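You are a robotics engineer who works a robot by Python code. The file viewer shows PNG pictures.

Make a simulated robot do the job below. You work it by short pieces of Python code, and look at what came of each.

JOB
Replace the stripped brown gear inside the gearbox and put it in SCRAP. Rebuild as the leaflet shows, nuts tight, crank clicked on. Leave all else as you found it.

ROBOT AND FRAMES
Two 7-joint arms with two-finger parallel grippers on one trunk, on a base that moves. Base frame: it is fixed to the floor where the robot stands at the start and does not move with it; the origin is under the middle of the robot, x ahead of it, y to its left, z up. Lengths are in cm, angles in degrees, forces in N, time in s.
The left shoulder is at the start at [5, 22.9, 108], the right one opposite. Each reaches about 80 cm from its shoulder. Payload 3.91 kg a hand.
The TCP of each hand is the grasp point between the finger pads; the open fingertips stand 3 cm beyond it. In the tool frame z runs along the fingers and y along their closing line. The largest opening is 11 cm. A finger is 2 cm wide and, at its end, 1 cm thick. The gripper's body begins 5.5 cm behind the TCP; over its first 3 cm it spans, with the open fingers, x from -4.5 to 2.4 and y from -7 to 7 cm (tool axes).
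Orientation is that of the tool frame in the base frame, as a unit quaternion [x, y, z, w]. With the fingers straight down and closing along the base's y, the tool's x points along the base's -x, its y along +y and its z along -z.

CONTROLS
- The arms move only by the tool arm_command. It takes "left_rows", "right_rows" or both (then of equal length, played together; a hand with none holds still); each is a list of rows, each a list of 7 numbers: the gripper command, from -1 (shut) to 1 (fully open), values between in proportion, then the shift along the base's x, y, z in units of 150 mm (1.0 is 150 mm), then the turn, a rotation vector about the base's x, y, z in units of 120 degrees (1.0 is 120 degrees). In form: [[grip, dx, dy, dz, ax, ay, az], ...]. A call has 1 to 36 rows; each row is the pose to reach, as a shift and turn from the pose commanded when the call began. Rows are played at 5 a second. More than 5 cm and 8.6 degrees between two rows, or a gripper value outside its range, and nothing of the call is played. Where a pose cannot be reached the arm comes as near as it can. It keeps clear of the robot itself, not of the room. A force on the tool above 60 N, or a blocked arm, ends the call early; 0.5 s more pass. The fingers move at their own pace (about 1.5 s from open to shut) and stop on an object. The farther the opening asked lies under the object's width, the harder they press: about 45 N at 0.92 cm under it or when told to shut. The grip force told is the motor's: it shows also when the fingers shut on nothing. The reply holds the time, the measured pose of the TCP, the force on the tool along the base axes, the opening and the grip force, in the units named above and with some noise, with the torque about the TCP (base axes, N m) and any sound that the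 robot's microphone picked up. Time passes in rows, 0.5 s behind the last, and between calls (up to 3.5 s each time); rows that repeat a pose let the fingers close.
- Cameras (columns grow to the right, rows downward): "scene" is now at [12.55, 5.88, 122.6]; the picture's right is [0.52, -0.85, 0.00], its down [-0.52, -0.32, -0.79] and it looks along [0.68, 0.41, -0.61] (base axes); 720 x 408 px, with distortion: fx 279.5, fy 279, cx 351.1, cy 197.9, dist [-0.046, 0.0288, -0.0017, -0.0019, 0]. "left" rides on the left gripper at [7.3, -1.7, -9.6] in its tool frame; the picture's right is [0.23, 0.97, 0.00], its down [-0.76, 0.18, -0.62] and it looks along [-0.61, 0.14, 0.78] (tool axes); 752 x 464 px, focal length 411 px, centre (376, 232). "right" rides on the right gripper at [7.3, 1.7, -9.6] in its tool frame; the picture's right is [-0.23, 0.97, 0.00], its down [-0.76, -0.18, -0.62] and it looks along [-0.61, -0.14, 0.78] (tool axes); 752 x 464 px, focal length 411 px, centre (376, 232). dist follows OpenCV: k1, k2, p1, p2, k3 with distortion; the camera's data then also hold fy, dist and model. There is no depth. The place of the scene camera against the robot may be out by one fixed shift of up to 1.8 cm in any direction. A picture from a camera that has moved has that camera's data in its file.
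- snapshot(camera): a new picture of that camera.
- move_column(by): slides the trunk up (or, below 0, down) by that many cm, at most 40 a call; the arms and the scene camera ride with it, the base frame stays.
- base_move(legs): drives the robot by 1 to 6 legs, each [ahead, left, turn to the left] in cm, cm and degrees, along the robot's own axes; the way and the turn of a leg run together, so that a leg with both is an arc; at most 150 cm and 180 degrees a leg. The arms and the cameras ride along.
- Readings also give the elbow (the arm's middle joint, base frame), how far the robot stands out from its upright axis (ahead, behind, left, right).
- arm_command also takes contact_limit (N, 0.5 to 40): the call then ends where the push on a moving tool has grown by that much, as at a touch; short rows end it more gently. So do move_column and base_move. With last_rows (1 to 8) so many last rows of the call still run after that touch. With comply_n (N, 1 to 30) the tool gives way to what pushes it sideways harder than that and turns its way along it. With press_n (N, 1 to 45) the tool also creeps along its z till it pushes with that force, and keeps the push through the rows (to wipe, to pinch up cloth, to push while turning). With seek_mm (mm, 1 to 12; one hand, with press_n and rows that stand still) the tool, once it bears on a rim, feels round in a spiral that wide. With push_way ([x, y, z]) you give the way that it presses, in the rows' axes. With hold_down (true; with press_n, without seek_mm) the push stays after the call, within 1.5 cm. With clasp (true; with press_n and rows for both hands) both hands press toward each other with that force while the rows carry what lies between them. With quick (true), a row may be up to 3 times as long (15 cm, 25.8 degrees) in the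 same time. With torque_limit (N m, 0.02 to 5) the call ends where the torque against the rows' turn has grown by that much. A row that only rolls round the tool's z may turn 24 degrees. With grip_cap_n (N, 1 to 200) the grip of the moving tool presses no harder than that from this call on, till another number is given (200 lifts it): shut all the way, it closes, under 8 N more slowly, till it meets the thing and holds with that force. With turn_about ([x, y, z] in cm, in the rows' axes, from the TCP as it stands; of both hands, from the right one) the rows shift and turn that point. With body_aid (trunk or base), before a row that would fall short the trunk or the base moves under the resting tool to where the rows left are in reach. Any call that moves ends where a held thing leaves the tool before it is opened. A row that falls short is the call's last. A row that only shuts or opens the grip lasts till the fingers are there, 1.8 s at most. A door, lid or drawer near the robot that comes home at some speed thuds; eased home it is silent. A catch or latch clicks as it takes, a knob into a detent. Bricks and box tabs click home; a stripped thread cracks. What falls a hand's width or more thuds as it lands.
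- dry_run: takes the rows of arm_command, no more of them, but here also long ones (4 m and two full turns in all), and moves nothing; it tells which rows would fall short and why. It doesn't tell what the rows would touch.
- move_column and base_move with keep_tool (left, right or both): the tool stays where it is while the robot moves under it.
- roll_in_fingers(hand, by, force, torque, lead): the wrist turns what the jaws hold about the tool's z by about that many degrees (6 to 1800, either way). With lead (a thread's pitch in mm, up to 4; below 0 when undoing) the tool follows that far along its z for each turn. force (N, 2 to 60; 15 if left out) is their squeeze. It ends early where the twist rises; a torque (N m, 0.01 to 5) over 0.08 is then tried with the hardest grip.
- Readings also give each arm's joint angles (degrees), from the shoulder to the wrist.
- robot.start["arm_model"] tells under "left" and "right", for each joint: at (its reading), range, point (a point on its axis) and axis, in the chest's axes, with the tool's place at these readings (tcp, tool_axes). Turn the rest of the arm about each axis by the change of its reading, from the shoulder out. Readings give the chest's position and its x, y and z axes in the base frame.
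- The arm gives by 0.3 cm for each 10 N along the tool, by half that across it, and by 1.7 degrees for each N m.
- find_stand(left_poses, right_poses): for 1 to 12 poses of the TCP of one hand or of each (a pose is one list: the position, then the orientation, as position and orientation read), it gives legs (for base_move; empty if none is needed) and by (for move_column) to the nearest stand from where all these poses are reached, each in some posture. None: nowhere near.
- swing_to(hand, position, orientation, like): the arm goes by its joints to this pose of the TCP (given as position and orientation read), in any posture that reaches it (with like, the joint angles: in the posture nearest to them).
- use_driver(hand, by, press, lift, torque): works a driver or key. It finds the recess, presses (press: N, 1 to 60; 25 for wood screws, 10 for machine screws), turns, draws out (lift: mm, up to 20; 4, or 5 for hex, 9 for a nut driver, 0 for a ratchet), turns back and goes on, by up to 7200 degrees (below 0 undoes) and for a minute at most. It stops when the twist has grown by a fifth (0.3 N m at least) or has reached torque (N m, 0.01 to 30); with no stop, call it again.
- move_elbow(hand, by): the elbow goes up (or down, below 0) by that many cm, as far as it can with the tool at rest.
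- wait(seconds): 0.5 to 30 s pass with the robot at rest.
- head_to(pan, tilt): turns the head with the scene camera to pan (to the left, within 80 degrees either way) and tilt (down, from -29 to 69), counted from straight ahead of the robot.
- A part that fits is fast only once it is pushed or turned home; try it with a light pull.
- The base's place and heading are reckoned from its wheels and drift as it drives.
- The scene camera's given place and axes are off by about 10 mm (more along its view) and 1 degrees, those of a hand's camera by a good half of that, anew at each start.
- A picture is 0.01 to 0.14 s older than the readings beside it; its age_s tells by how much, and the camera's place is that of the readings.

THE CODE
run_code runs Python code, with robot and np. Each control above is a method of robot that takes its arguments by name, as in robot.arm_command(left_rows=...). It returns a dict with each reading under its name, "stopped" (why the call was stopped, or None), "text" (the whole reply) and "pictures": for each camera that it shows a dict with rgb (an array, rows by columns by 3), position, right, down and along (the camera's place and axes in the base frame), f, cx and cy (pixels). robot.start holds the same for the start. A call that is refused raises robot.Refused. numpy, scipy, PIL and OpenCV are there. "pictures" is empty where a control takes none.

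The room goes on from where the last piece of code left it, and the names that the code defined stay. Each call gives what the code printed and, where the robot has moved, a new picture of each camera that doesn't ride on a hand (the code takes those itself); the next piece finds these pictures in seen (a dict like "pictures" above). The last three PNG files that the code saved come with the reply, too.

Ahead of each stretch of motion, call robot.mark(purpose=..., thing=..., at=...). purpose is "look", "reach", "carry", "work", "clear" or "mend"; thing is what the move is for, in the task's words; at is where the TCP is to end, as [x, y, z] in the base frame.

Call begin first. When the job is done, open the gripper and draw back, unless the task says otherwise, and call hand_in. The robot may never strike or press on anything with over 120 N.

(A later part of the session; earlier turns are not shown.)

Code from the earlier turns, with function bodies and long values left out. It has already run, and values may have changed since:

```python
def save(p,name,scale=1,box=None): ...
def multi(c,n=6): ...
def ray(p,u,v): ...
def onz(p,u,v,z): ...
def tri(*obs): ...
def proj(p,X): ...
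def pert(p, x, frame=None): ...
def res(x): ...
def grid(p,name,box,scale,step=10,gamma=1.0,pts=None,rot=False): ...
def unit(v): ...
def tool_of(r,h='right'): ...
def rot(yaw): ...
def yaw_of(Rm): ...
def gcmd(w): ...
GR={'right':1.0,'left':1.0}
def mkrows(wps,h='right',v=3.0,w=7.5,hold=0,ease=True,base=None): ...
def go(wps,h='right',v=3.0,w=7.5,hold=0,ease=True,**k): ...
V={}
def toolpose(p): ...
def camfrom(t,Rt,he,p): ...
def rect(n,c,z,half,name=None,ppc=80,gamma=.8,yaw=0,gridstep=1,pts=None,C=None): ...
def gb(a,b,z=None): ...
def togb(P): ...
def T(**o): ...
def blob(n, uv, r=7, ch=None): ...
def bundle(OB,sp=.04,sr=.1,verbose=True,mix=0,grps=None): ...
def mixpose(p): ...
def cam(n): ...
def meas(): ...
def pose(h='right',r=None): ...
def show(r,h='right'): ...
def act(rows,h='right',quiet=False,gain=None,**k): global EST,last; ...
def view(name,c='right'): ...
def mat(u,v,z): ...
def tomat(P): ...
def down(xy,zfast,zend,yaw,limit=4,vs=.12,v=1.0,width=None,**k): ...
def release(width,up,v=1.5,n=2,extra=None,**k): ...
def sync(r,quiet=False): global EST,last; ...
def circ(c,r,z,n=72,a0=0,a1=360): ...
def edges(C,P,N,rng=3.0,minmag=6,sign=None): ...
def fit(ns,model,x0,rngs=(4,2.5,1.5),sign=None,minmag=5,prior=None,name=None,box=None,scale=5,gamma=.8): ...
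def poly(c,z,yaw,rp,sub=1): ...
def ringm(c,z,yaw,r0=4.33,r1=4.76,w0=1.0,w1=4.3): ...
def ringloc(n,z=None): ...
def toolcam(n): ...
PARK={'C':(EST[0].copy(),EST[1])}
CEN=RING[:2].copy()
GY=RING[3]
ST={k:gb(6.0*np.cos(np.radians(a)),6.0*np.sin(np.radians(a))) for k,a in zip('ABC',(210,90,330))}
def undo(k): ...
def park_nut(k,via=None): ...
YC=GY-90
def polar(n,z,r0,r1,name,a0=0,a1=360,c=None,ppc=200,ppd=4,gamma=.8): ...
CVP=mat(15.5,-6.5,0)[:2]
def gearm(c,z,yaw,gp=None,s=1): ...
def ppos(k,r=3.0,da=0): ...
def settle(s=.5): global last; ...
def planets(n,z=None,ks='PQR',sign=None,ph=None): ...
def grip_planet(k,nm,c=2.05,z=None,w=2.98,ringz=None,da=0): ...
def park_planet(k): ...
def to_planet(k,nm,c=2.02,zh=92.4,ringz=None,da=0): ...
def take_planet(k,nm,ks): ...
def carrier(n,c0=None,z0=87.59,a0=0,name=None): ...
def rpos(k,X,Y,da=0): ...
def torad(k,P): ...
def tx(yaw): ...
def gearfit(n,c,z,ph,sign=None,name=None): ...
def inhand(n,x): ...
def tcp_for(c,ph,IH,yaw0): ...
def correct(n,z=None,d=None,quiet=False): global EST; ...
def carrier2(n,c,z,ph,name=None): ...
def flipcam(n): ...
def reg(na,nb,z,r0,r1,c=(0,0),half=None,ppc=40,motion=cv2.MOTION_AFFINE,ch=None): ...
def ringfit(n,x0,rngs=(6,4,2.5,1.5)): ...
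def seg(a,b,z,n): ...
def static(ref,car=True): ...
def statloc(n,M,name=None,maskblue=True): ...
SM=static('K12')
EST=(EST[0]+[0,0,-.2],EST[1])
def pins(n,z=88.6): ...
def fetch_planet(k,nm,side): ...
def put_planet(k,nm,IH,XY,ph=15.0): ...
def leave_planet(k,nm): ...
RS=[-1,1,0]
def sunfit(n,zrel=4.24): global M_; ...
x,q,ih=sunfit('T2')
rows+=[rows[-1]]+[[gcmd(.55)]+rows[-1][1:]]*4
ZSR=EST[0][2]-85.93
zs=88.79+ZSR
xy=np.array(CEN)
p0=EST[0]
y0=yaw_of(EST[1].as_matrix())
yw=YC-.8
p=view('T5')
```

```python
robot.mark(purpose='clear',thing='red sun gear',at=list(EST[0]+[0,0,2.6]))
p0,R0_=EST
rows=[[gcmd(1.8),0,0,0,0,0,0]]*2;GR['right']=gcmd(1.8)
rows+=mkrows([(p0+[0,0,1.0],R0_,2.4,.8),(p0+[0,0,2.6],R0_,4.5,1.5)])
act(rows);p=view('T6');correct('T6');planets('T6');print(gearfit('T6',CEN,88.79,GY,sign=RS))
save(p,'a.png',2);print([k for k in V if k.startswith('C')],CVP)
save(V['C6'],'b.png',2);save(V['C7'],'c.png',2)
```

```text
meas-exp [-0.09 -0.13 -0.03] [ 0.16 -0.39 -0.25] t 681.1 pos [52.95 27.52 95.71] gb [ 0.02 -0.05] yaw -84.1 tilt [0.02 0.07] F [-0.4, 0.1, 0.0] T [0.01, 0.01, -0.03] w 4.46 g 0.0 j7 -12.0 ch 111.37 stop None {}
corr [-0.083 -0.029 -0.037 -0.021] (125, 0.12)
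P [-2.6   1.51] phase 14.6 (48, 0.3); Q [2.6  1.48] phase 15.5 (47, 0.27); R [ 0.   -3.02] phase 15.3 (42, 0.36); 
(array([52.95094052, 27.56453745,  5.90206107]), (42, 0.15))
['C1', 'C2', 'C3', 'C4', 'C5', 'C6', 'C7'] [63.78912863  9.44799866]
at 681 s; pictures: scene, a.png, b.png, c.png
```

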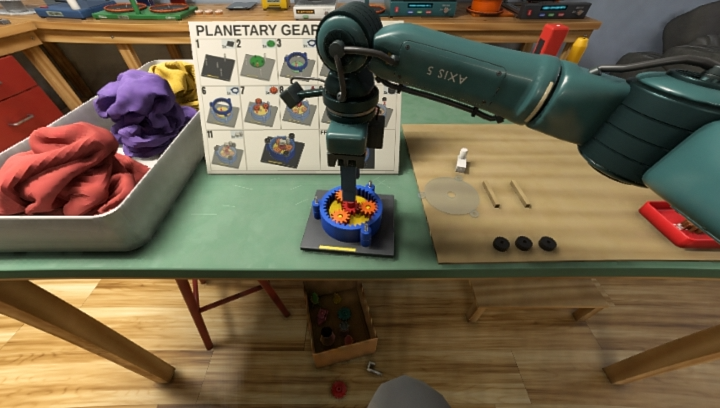

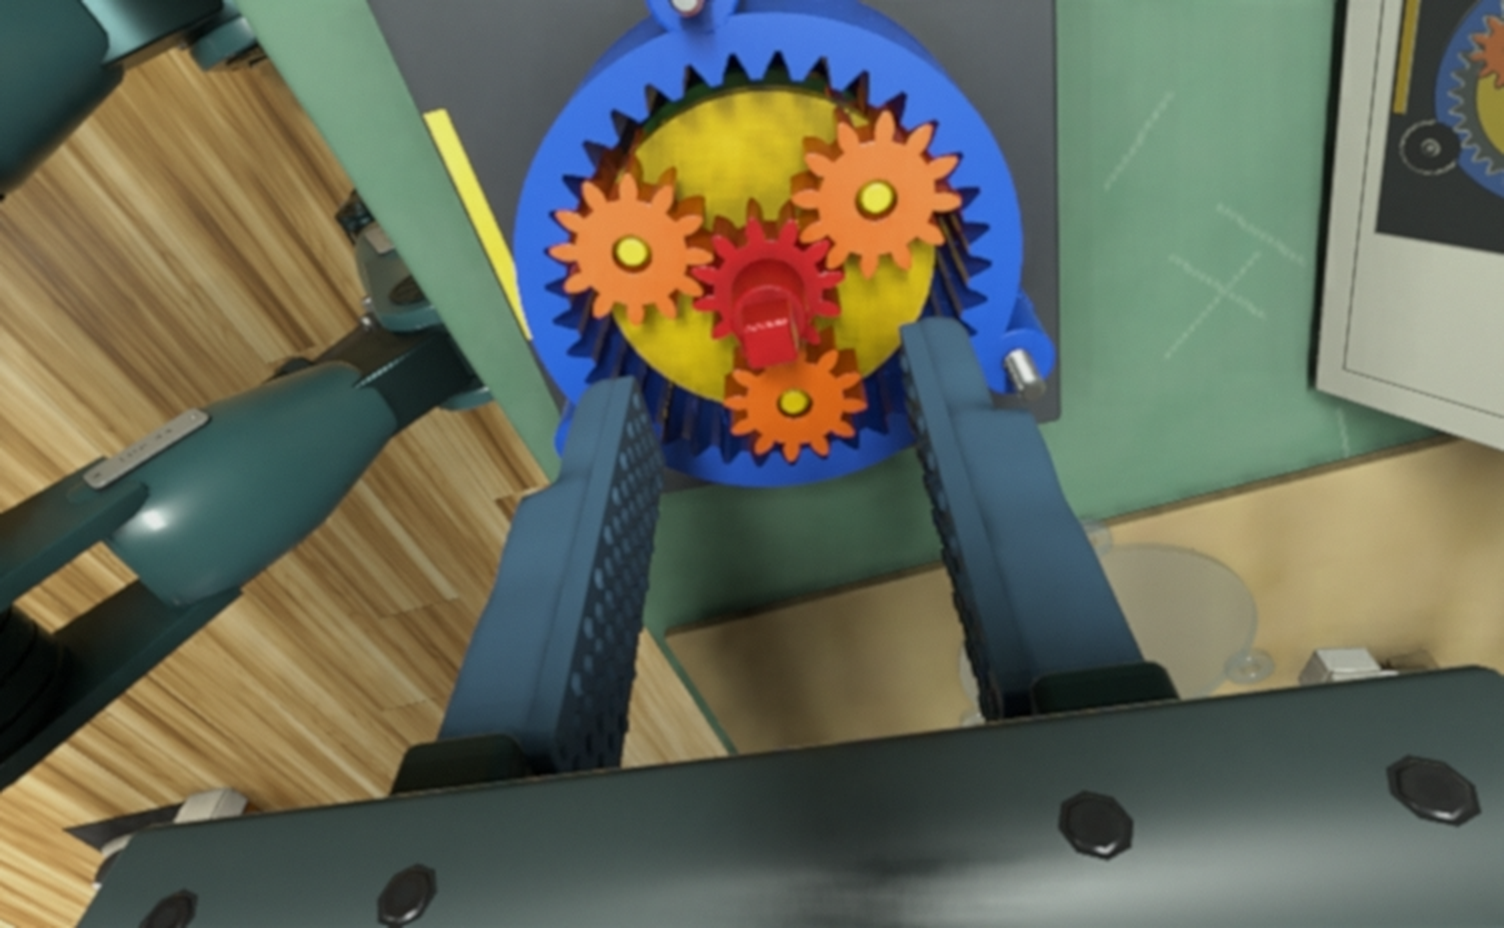

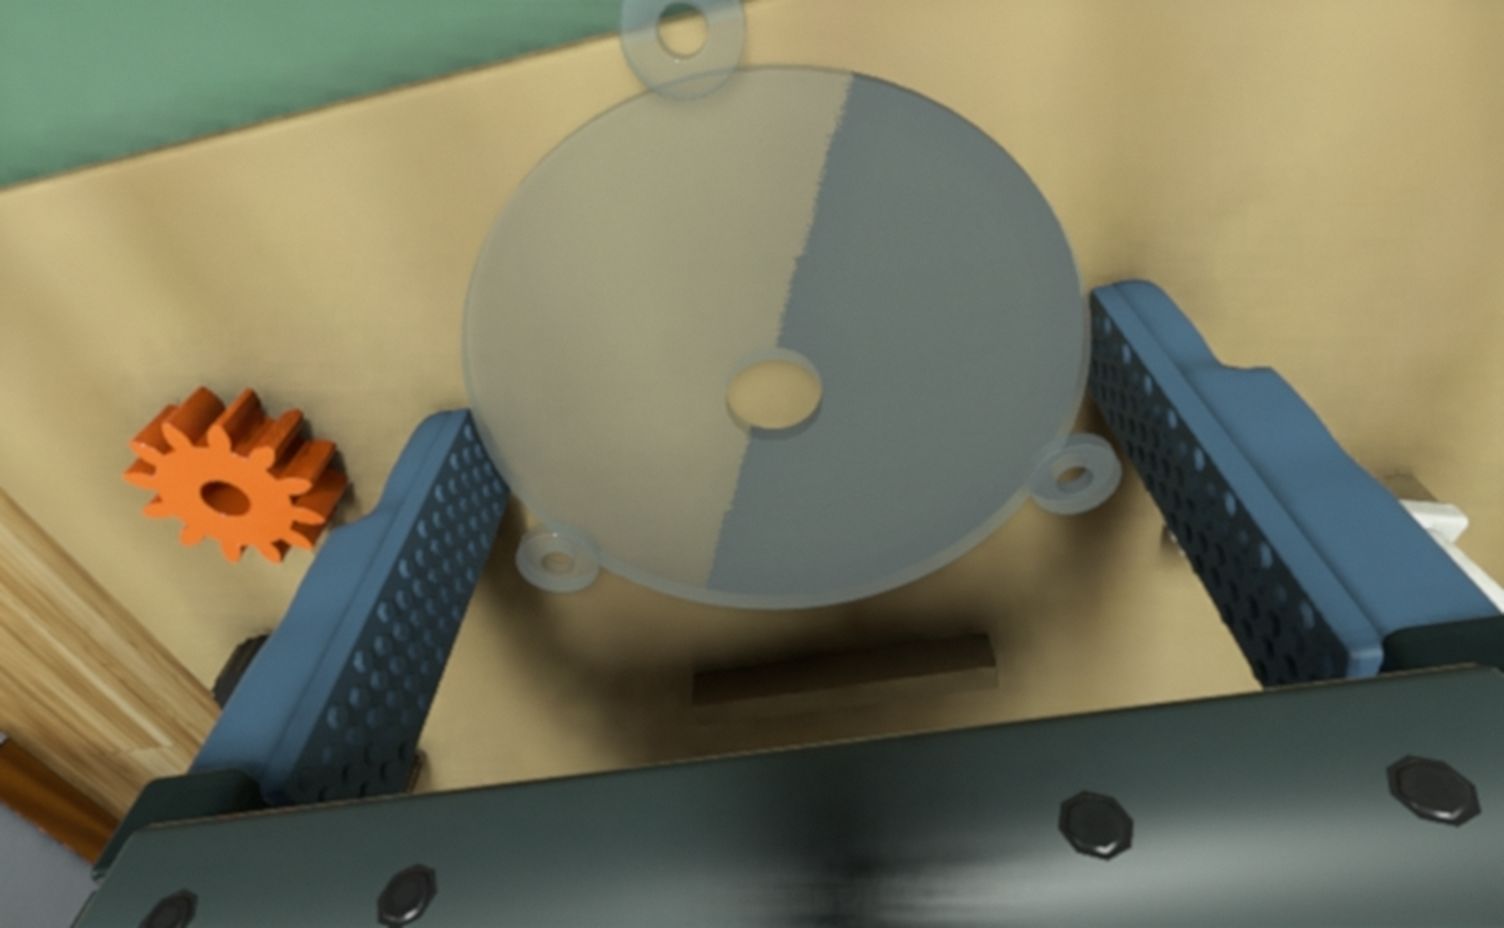

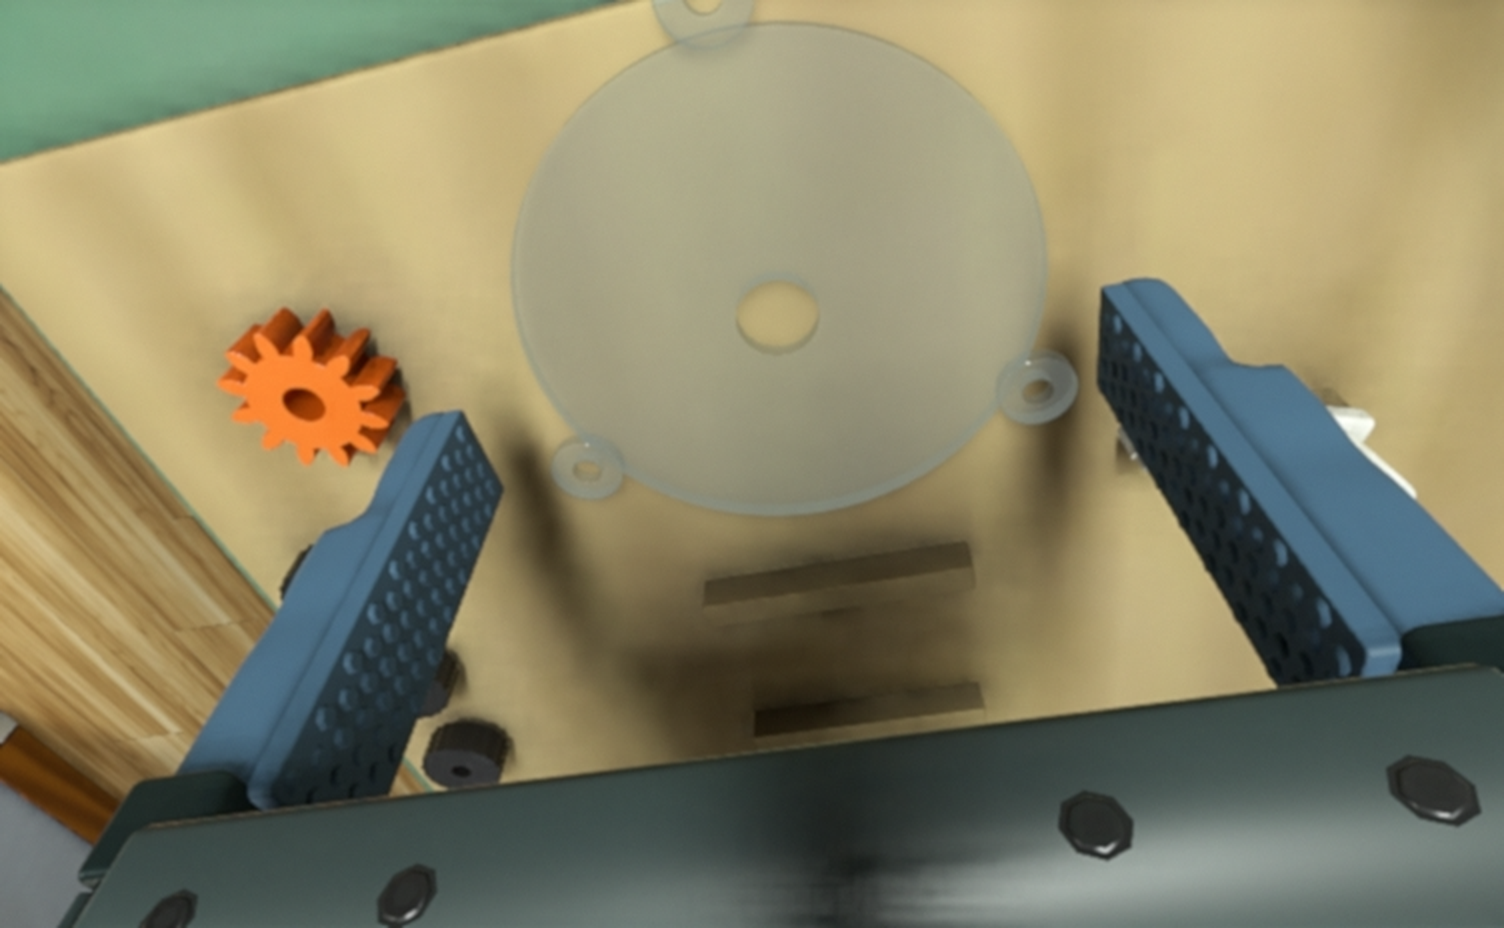

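```python
def covm(C,c,zb,yaw,rl=0.92,rh=0.35,rc=0.85,R0=5.39):
    Ps=[];Ns=[]
    P,N=circ(c,R0,0,120,yaw,yaw+360);keep=np.ones(len(P),bool)
    L=[np.array(c[:2])+6*np.array([np.cos(np.radians(yaw+a)),np.sin(np.radians(yaw+a))]) for a in (90,210,330)]
    a=np.arange(120)*3.
    for la in (90,210,330): keep&=np.abs((a-la+180)%360-180)>11
    for la in (0,180): keep&=np.abs((a-la+180)%360-180)>14
    Ps.append(P[keep]);Ns.append(N[keep])
    for l,la in zip(L,(90,210,330)):
        P,N=circ(l,rl,0,16,yaw+la-110,yaw+la+120);Ps.append(P);Ns.append(N)
    P,N=circ(L[0],rh,0,16,yaw,yaw+360);Ps.append(P);Ns.append(-N)
    P,N=circ(c,rc,0,24,yaw,yaw+360);Ps.append(P);Ns.append(-N)
    P=np.concatenate(Ps);N=np.concatenate(Ns)
    f=((C['position'][:2]-P[:,:2])*N[:,:2]).sum(1)>0
    P[:,2]=np.where(f,zb,zb+.4)
    return P,N
print(V['C7'].keys(), cam('C7').keys())
def covfit(n,c,zb,yaw,name=None,free=False):
    C=cam(n)
    if free: return fit(n,lambda x:covm(C,x[:2],x[3],x[2]),[*c[:2],yaw,zb],rngs=(5,3,2,1.5),minmag=1.5,name=name,gamma=1)
    return fit(n,lambda x:covm(C,x[:2],zb,x[2]),[*c[:2],yaw],rngs=(5,3,2,1.5),minmag=1.5,name=name,gamma=1)
for n in ['C6','C7']:
    x,q=covfit(n,CVP,84.75,13.5,name='b.png',free=True);print(n,x,q,inhand(n,x),V[n]['pose'][0])
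pk,Rk=PARK['cover'];yk=yaw_of(Rk.as_matrix());p0=EST[0];y0=yaw_of(EST[1].as_matrix())
robot.mark(purpose='reach',thing='clear cover',at=list(pk))
go([([p0[0]+3,p0[1]-7,95.6],y0+(yk-y0)*.4,9),([*(x[:2]+[-1,2]),93],yk,11),([*x[:2],89.0],yk,11,1.7)],v=3.5,hold=4)
p=view('D1');x,q=covfit('D1',x[:2],84.75,x[2],name='c.png',free=True);print(x,q,inhand('D1',x));save(p,'a.png',2)
```

```text
dict_keys(['position', 'right', 'down', 'along', 'f', 'cx', 'cy', 'age_s', 'rgb', 'r', 'pose']) dict_keys(['position', 'right', 'down', 'along', 'f', 'cx', 'cy', 'age_s', 'rgb', 'r', 'pose'])
C6 [63.78484049  9.48445831 13.13910343 84.8145043 ] (139, 0.25) (array([ 0.055, -0.023]), np.float64(29.66)) [63.8202533   9.43603117 87.80010551]
C7 [63.88091966  9.51727711 12.60138568 84.80639174] (129, 0.21) (array([0.057, 0.104]), np.float64(29.13)) [63.79275872  9.43711191 90.80491129]
meas-exp [-0.28 -0.1  -0.15] [ 0.1  -0.05 -0.28] t 684.2 pos [63.6   9.41 88.85] gb [  8.5  -19.26] yaw -76.8 tilt [0.05 0.1 ] F [-0.4, -0.9, 0.5] T [0.0, 0.02, -0.04] w 10.96 g 0.1 j7 -44.8 ch 111.37 stop None {'right_mean force': [-0.14, -0.32, -0.03]}
[63.6905539   9.46292741 12.8187441  84.81763763] (134, 0.22) (array([0.026, 0.099]), np.float64(29.62))
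at 684 s; pictures: scene, b.png, c.png, a.png
```

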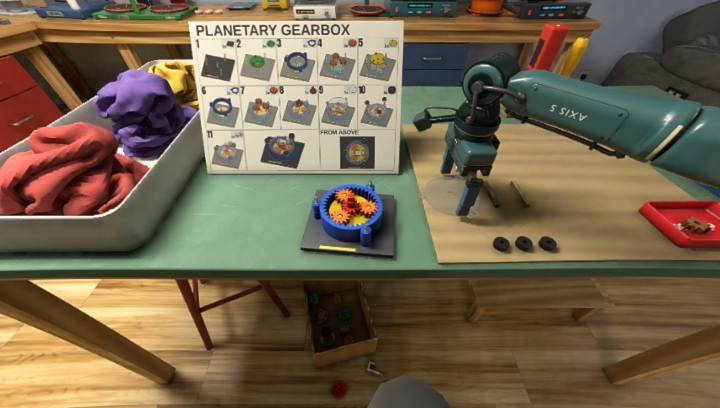

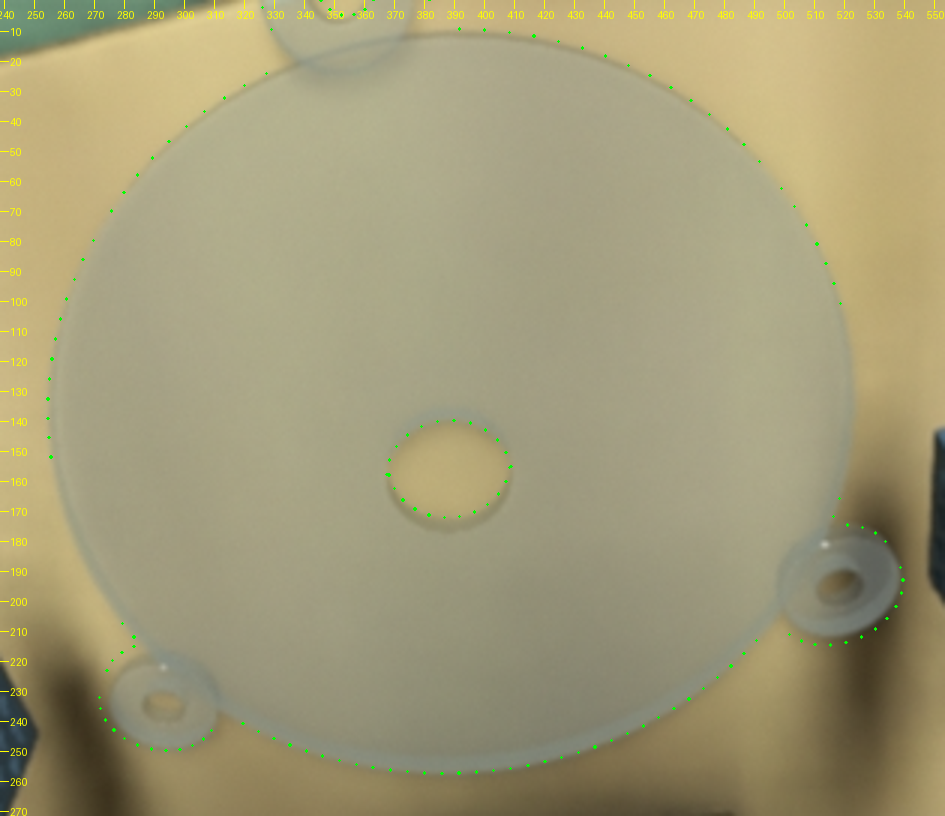

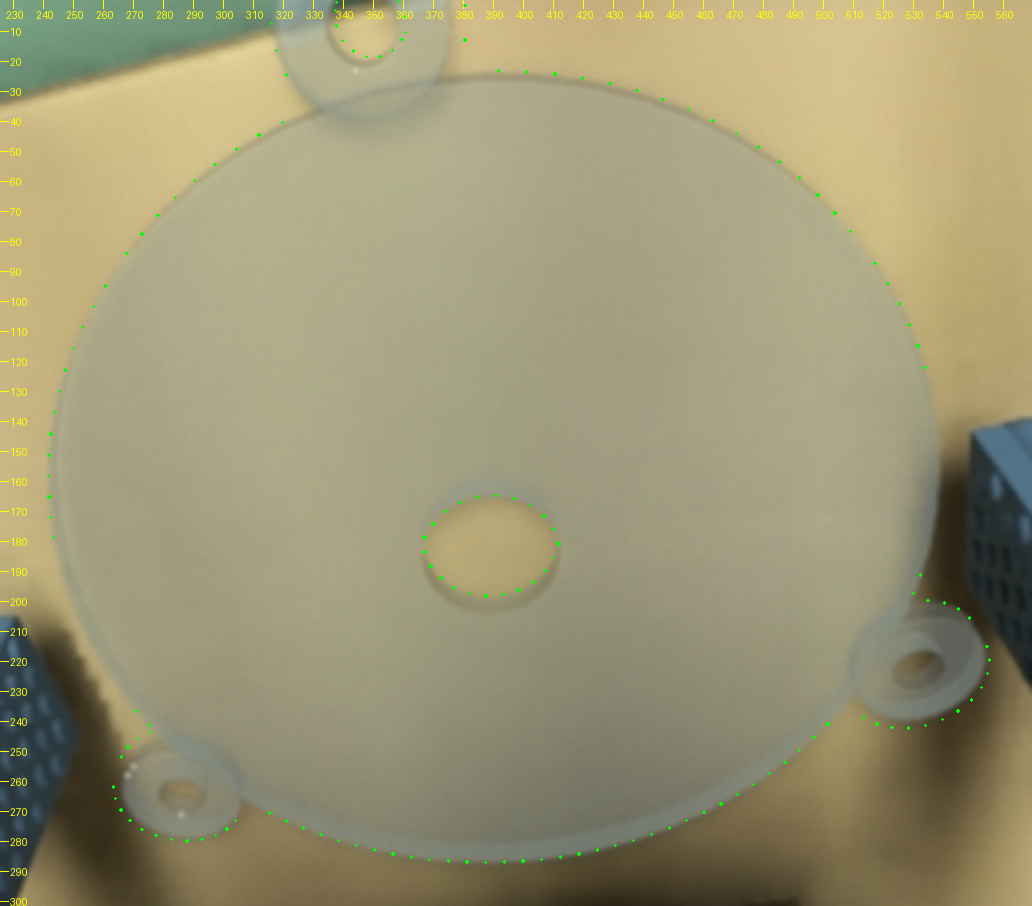

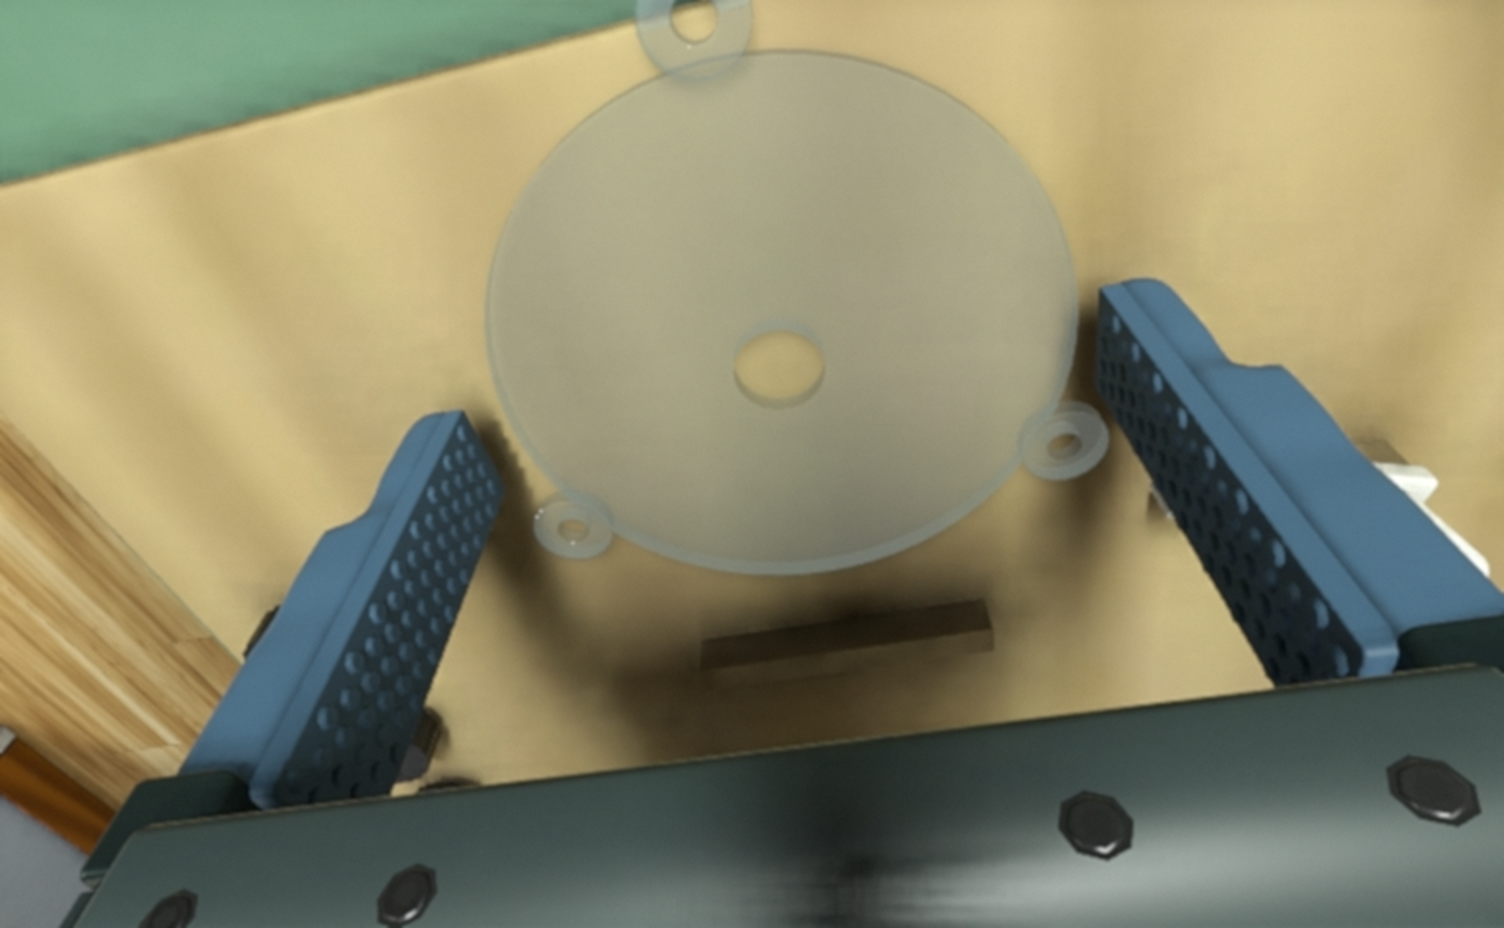

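```python
C=cam('D1')
y,q=fit('D1',lambda y:covm(C,y[:2],y[3],y[2],rl=y[4],rh=y[5],rc=y[6]),[*x,.85,.37,.85],rngs=(3,2,1.5),minmag=1.5,name='b.png',gamma=1);print(y,q)
CM=dict(rl=y[4],rh=y[5],rc=y[6])
def covfit(n,c,zb,yaw,name=None,rngs=(4,3,2,1.5)):
    C=cam(n)
    x,q=fit(n,lambda x:covm(C,x[:2],x[3],x[2],**CM),[*c[:2],yaw,zb],rngs=rngs,minmag=1.5,name=name,gamma=1)
    ih=inhand(n,x);return x,q,ih[0],round((ih[1]+15)%30-15,2),round(V[n]['pose'][0][2]-x[3],3)
print('C6',covfit('C6',CVP,84.8,13.5))
o=covfit('D1',x[:2],84.8,13);print(o);x=o[0]
yw=x[2]-90;xy=x[:2]-rot(yw).as_matrix()[:2,:2]@np.array([0.03,-.02])
r=go([([*xy,88.55],yw,11,.1),([*xy,x[3]+2.98],yw,11,.13)],ease=False,hold=2,contact_limit=2.5)
p=view('D2');print(covfit('D2',x[:2],84.8,13));save(p,'a.png',2)
```

```text
[63.69083224  9.46307363 13.4702327  84.81708835  0.83436501  0.34524266
  0.85982453] (150, 0.18)
C6 (array([63.79116411,  9.48644611, 13.41440683, 84.81377836]), (156, 0.17), array([ 0.056, -0.017]), np.float64(-0.06), np.float64(2.986))
(array([63.69084623,  9.46306495, 13.47032202, 84.81707058]), (150, 0.18), array([0.026, 0.1  ]), np.float64(0.27), np.float64(4.034))
meas-exp [0.11 0.04 0.02] [ 0.12 -0.04 -0.25] t 686.8 pos [63.75  9.45 87.8 ] gb [  8.65 -19.24] yaw -76.6 tilt [0.01 0.04] F [1.0, 0.3, 0.6] T [0.0, 0.02, 0.02] w 10.96 g 0.3 j7 -45.2 ch 111.37 stop None {'right_mean force': [0.15, 0.21, 0.33]}
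(array([63.70729124,  9.45955679, 13.66719426, 84.7691088 ]), (155, 0.18), array([ 0.019, -0.039]), np.float64(0.27), np.float64(3.033))
at 687 s; pictures: scene, b.png, a.png
```

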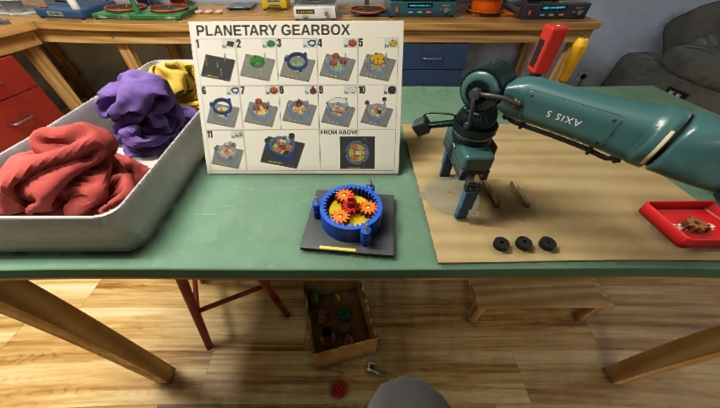

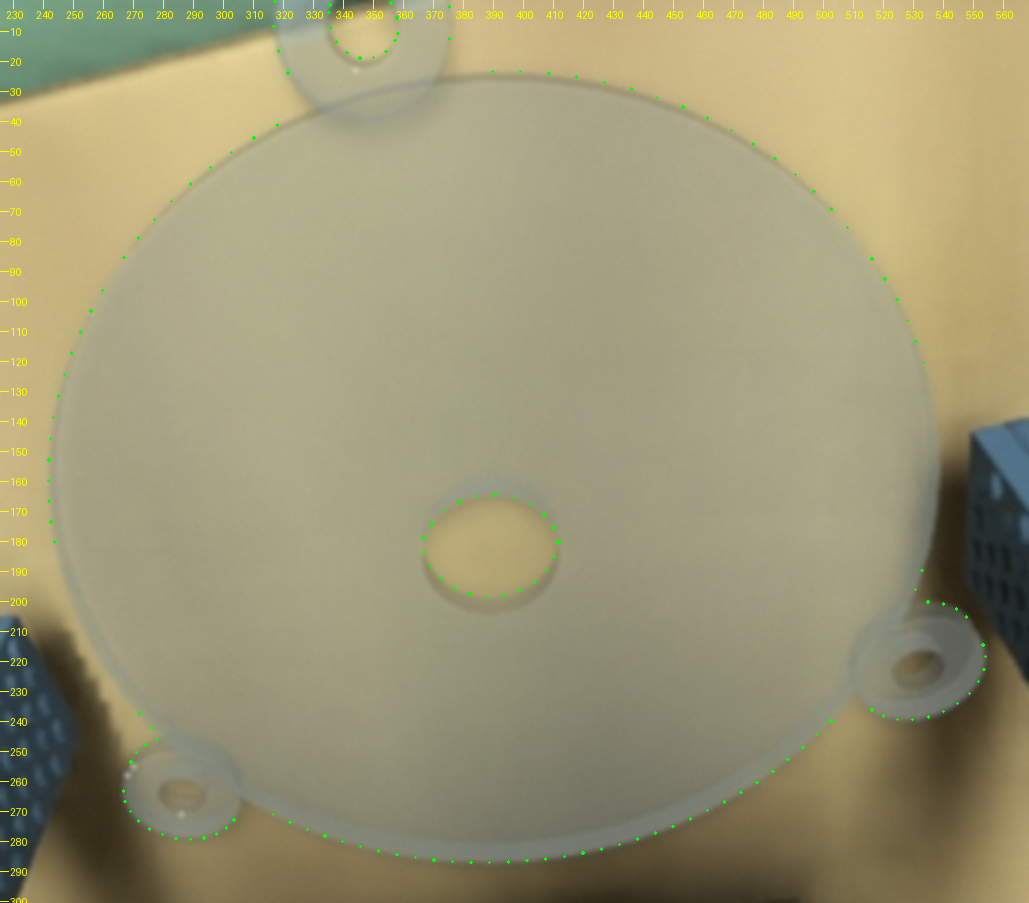

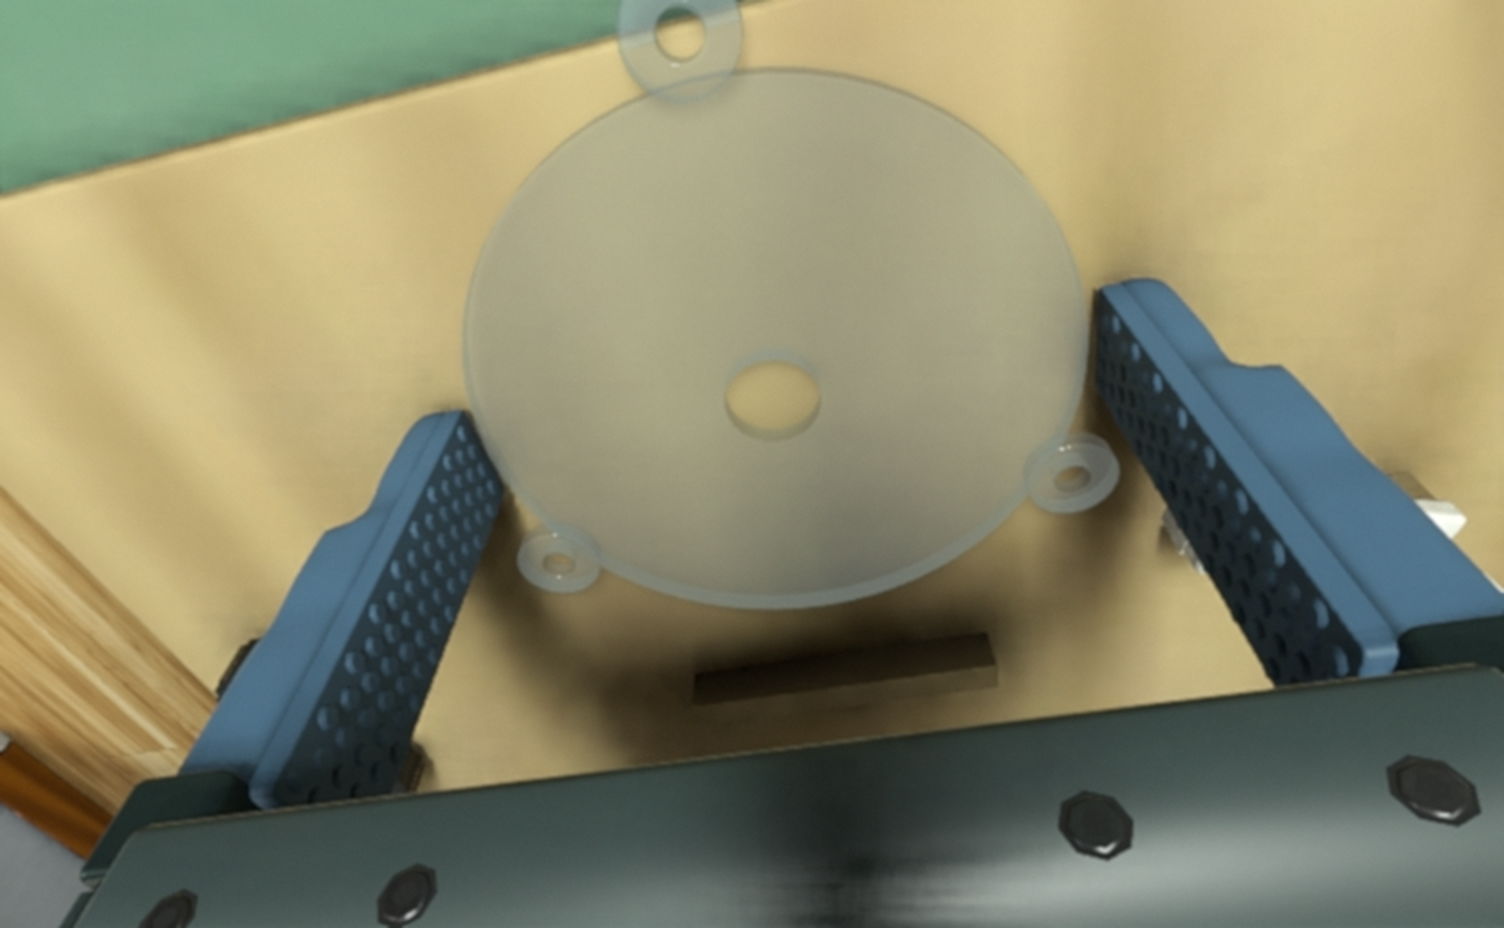

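```python
rows=[[1,0,0,-.06/15,0,0,0]]+[[gcmd(10.3),0,0,-.06/15,0,0,0]]*4
r=act(rows)
p=view('D3');o=covfit('D3',x[:2],84.8,13.5);print(o);save(p,'a.png',2)
```

```text
meas-exp [ 0.09 -0.03  0.08] [ 0.07 -0.12  0.34] t 688.1 pos [63.78  9.44 87.77] gb [  8.68 -19.26] yaw -76.5 tilt [0.05 0.06] F [-0.1, 0.4, 1.2] T [0.01, 0.03, -0.02] w 10.69 g 20.0 j7 -45.6 ch 111.37 stop None {'right_mean force': [0.18, 0.14, 1.96]}
(array([63.76723471,  9.44843744, 13.40614616, 84.74398655]), (156, 0.19), array([ 0.009, -0.009]), np.float64(-0.09), np.float64(3.021))
at 688 s; pictures: scene, a.png
```

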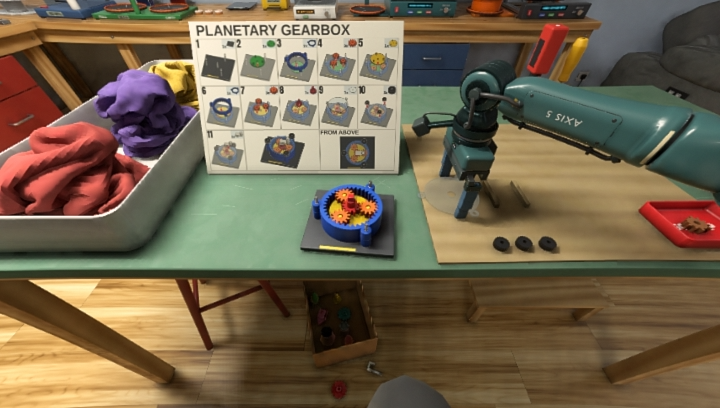

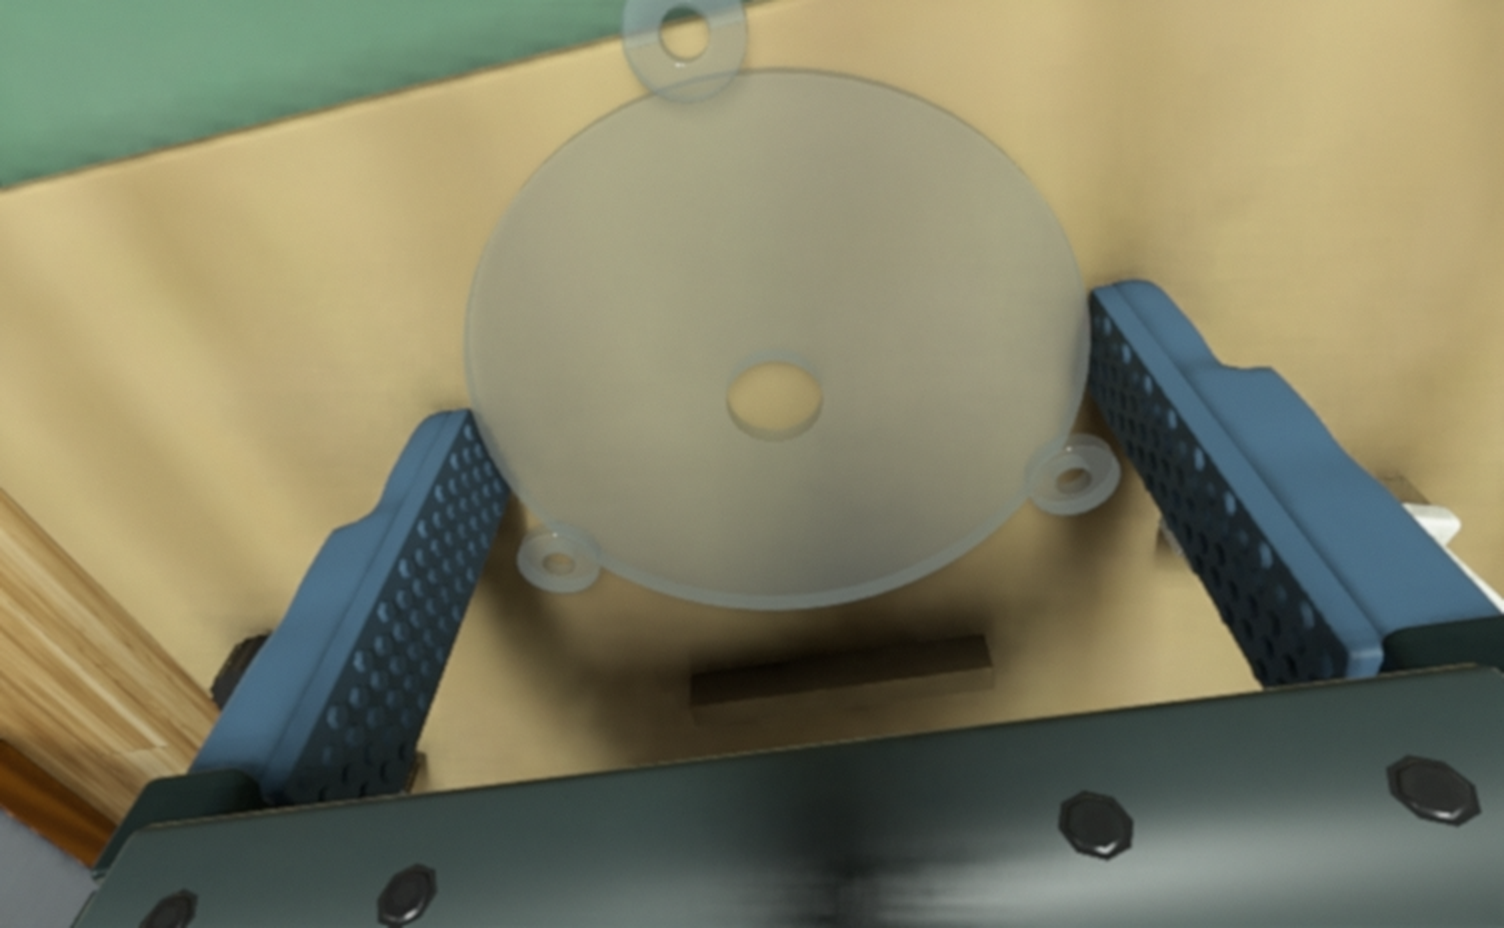

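```python
IHC=(o[2],o[3],o[4]);zs=88.86+IHC[2];yw=YC-IHC[1];xy=np.array(CEN)-rot(yw).as_matrix()[:2,:2]@IHC[0]
robot.mark(purpose='carry',thing='clear cover',at=[*xy,zs])
p0=EST[0];y0=yaw_of(EST[1].as_matrix())
go([(p0+[0,0,2],y0,None,1.0),(p0+[-1,1.5,7],y0+(yw-y0)*.15,None,2.5),([*(xy+[2,-3.3]),96],yw),([*xy,95.3],yw,None,1.8),([*xy,94.45],yw,None,.8)],v=3.0,hold=4)
p=view('D4');d,q=ringloc('D4');print(d,q,statloc('D4',SM))
correct('D4');print('err',(EST[0][:2]-xy).round(3),round(EST[0][2]-zs,2),round(yaw_of(EST[1].as_matrix())-yw,2))
print(covfit('D4',EST[0][:2],EST[0][2]-3.02,GY,name='b.png',rngs=(2,1.5)));save(p,'a.png',2)
```

```text
meas-exp [ 0.09 -0.06  0.  ] [-0.3   0.02 -0.03] t 692.0 pos [52.99 27.52 94.45] gb [ 0.06 -0.05] yaw -83.3 tilt [-0.01 -0.18] F [1.4, 0.2, -0.9] T [0.02, -0.04, 0.0] w 10.69 g 19.2 j7 -13.2 ch 111.37 stop None {'right_mean force': [-0.26, 0.24, -0.78]}
[-0.01051767 -0.01599814  0.04359926 -0.24207215] (144, 0.09) (array([-0.00191051, -0.05890269, -0.02989819,  0.20037432]), (133, 0.17))
corr [-0.011 -0.016  0.044 -0.242] (144, 0.09)
err [ 0.062 -0.019] 2.53 0.22
(array([52.98779075, 27.52854774,  6.85491599, 91.40039504]), (147, 0.3), array([-0.007, -0.016]), np.float64(-0.1), np.float64(3.009))
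at 692 s; pictures: scene, b.png, a.png
```

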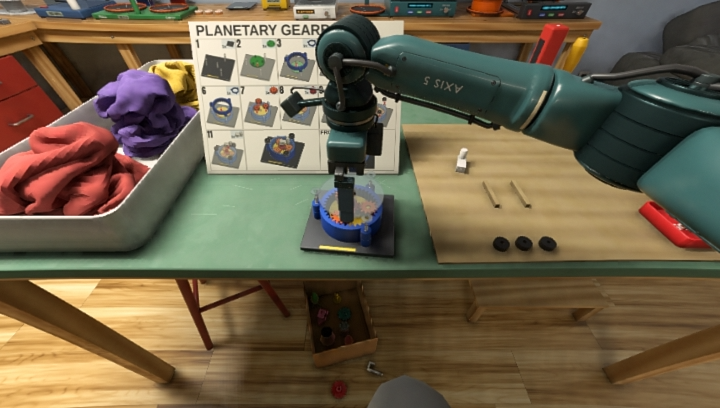

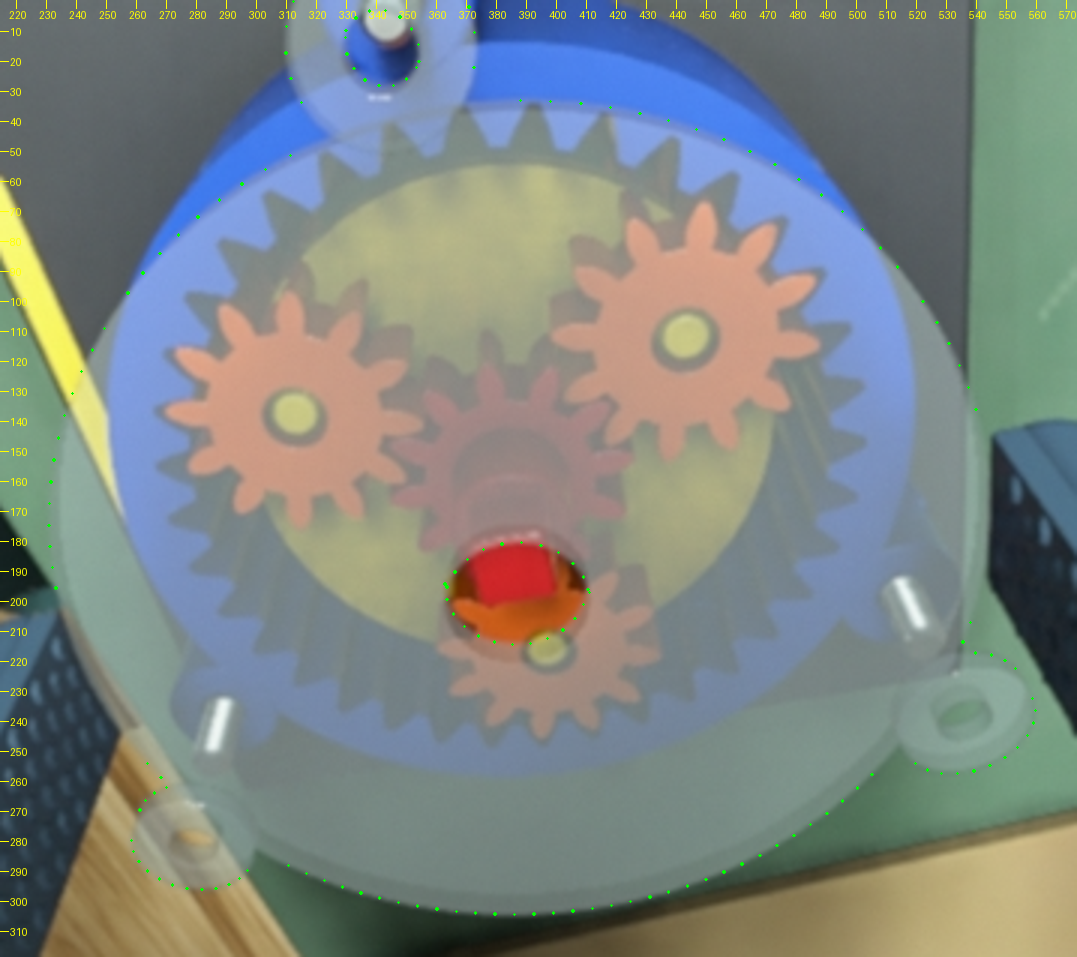

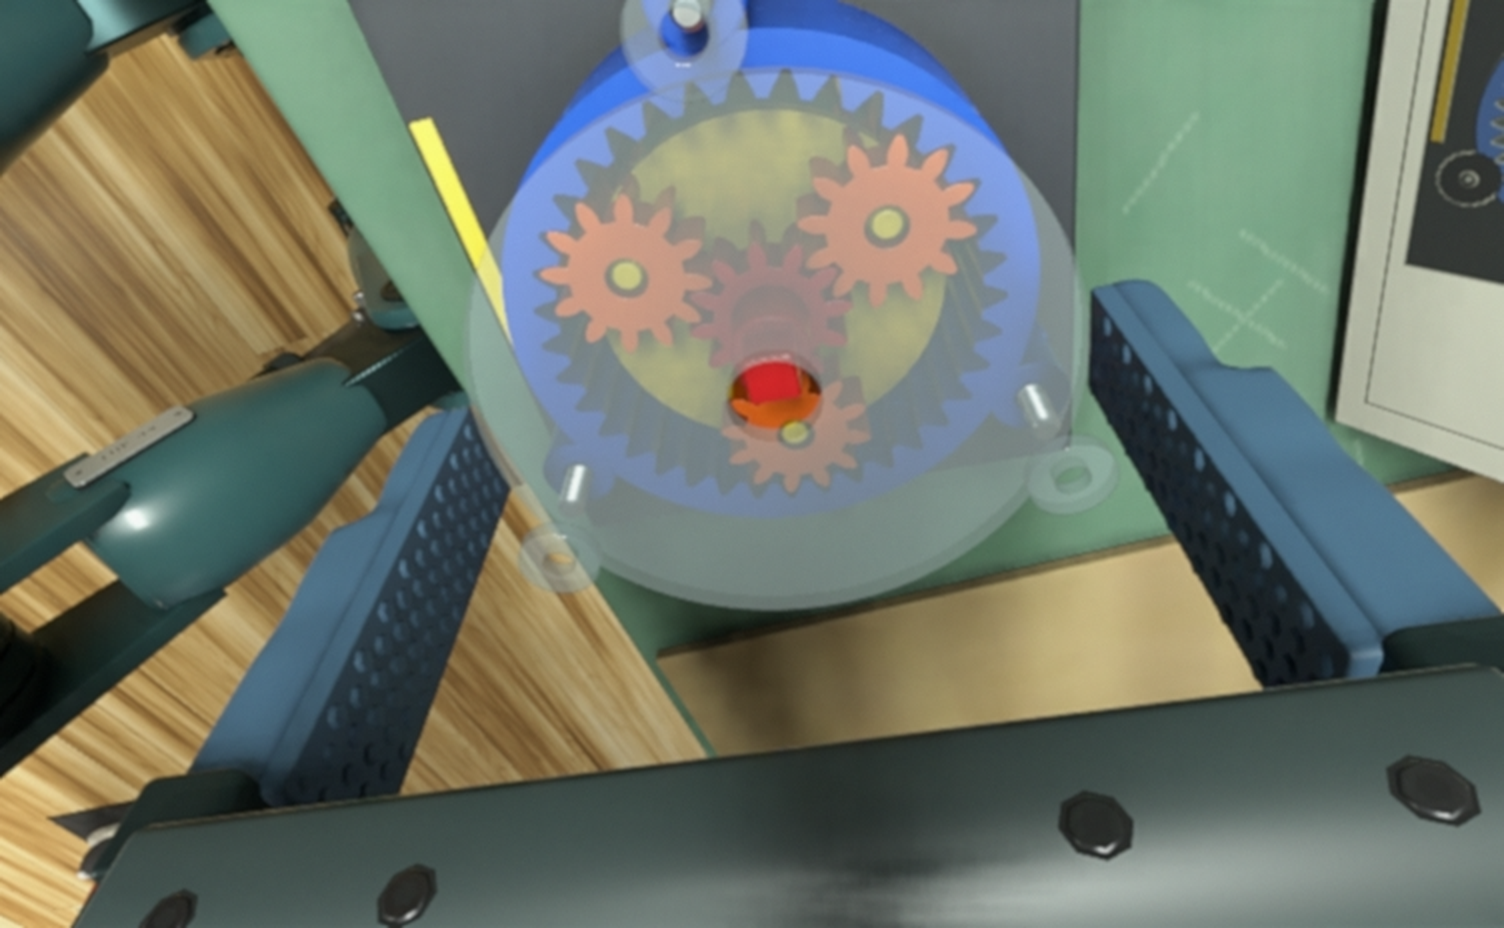

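```python
d,q=statloc('D4',SM);correct('D4',d=d*.6);print('err',(EST[0][:2]-xy).round(3),round(EST[0][2]-zs,2),round(yaw_of(EST[1].as_matrix())-yw,2))
r=go([([*xy,94.25],yw,None,.1),([*xy,93.38],yw,None,.2)],ease=False,hold=3,contact_limit=2.5)
p=view('D5');print(ringloc('D5'));d,q=statloc('D5',SM);print(d,q);correct('D5',d=d)
print('err',(EST[0][:2]-xy).round(3),round(EST[0][2]-zs,2),round(yaw_of(EST[1].as_matrix())-yw,2))
o=covfit('D5',EST[0][:2],EST[0][2]-3.02,GY,rngs=(2,1.5));print(o)
from PIL import Image
ims=[]
for k in 'BAC':
    P=np.concatenate([circ(ST[k],.3,89.95,24)[0],circ(ST[k],.22,90.1,24)[0]]);uv=proj(cam('D5'),P);u,v=uv.mean(0).astype(int)
    v=max(v,30);grid(p,'t.png',(u-30,v-30,u+30,v+30),8,pts=uv);ims.append(np.array(Image.open('t.png')))
Image.fromarray(np.concatenate(ims,1)).save('b.png');save(p,'a.png',2)
```

```text
err [0.057 0.01 ] 2.57 -0.03
meas-exp [-0.13  0.01 -0.01] [-0.24  0.06 -0.07] t 694.2 pos [52.9  27.56 93.38] gb [-0.03 -0.  ] yaw -83.3 tilt [-0.02 -0.07] F [-0.5, -0.4, -0.1] T [0.03, -0.01, 0.02] w 10.69 g 19.6 j7 -13.1 ch 111.37 stop None {'right_mean force': [0.19, 0.24, -0.7]}
(array([-0.01325933,  0.02868838,  0.06005785, -0.25659166]), (144, 0.11))
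[-0.00535026 -0.01483735 -0.01166838  0.18379913] (132, 0.21)
err [-0.032  0.018] 1.51 -0.2
(array([52.89075644, 27.57063358,  6.39753077, 90.37339058]), (147, 0.27), array([-0.002, -0.018]), np.float64(-0.13), np.float64(3.016))
at 694 s; pictures: scene, t.png, b.png, a.png
```

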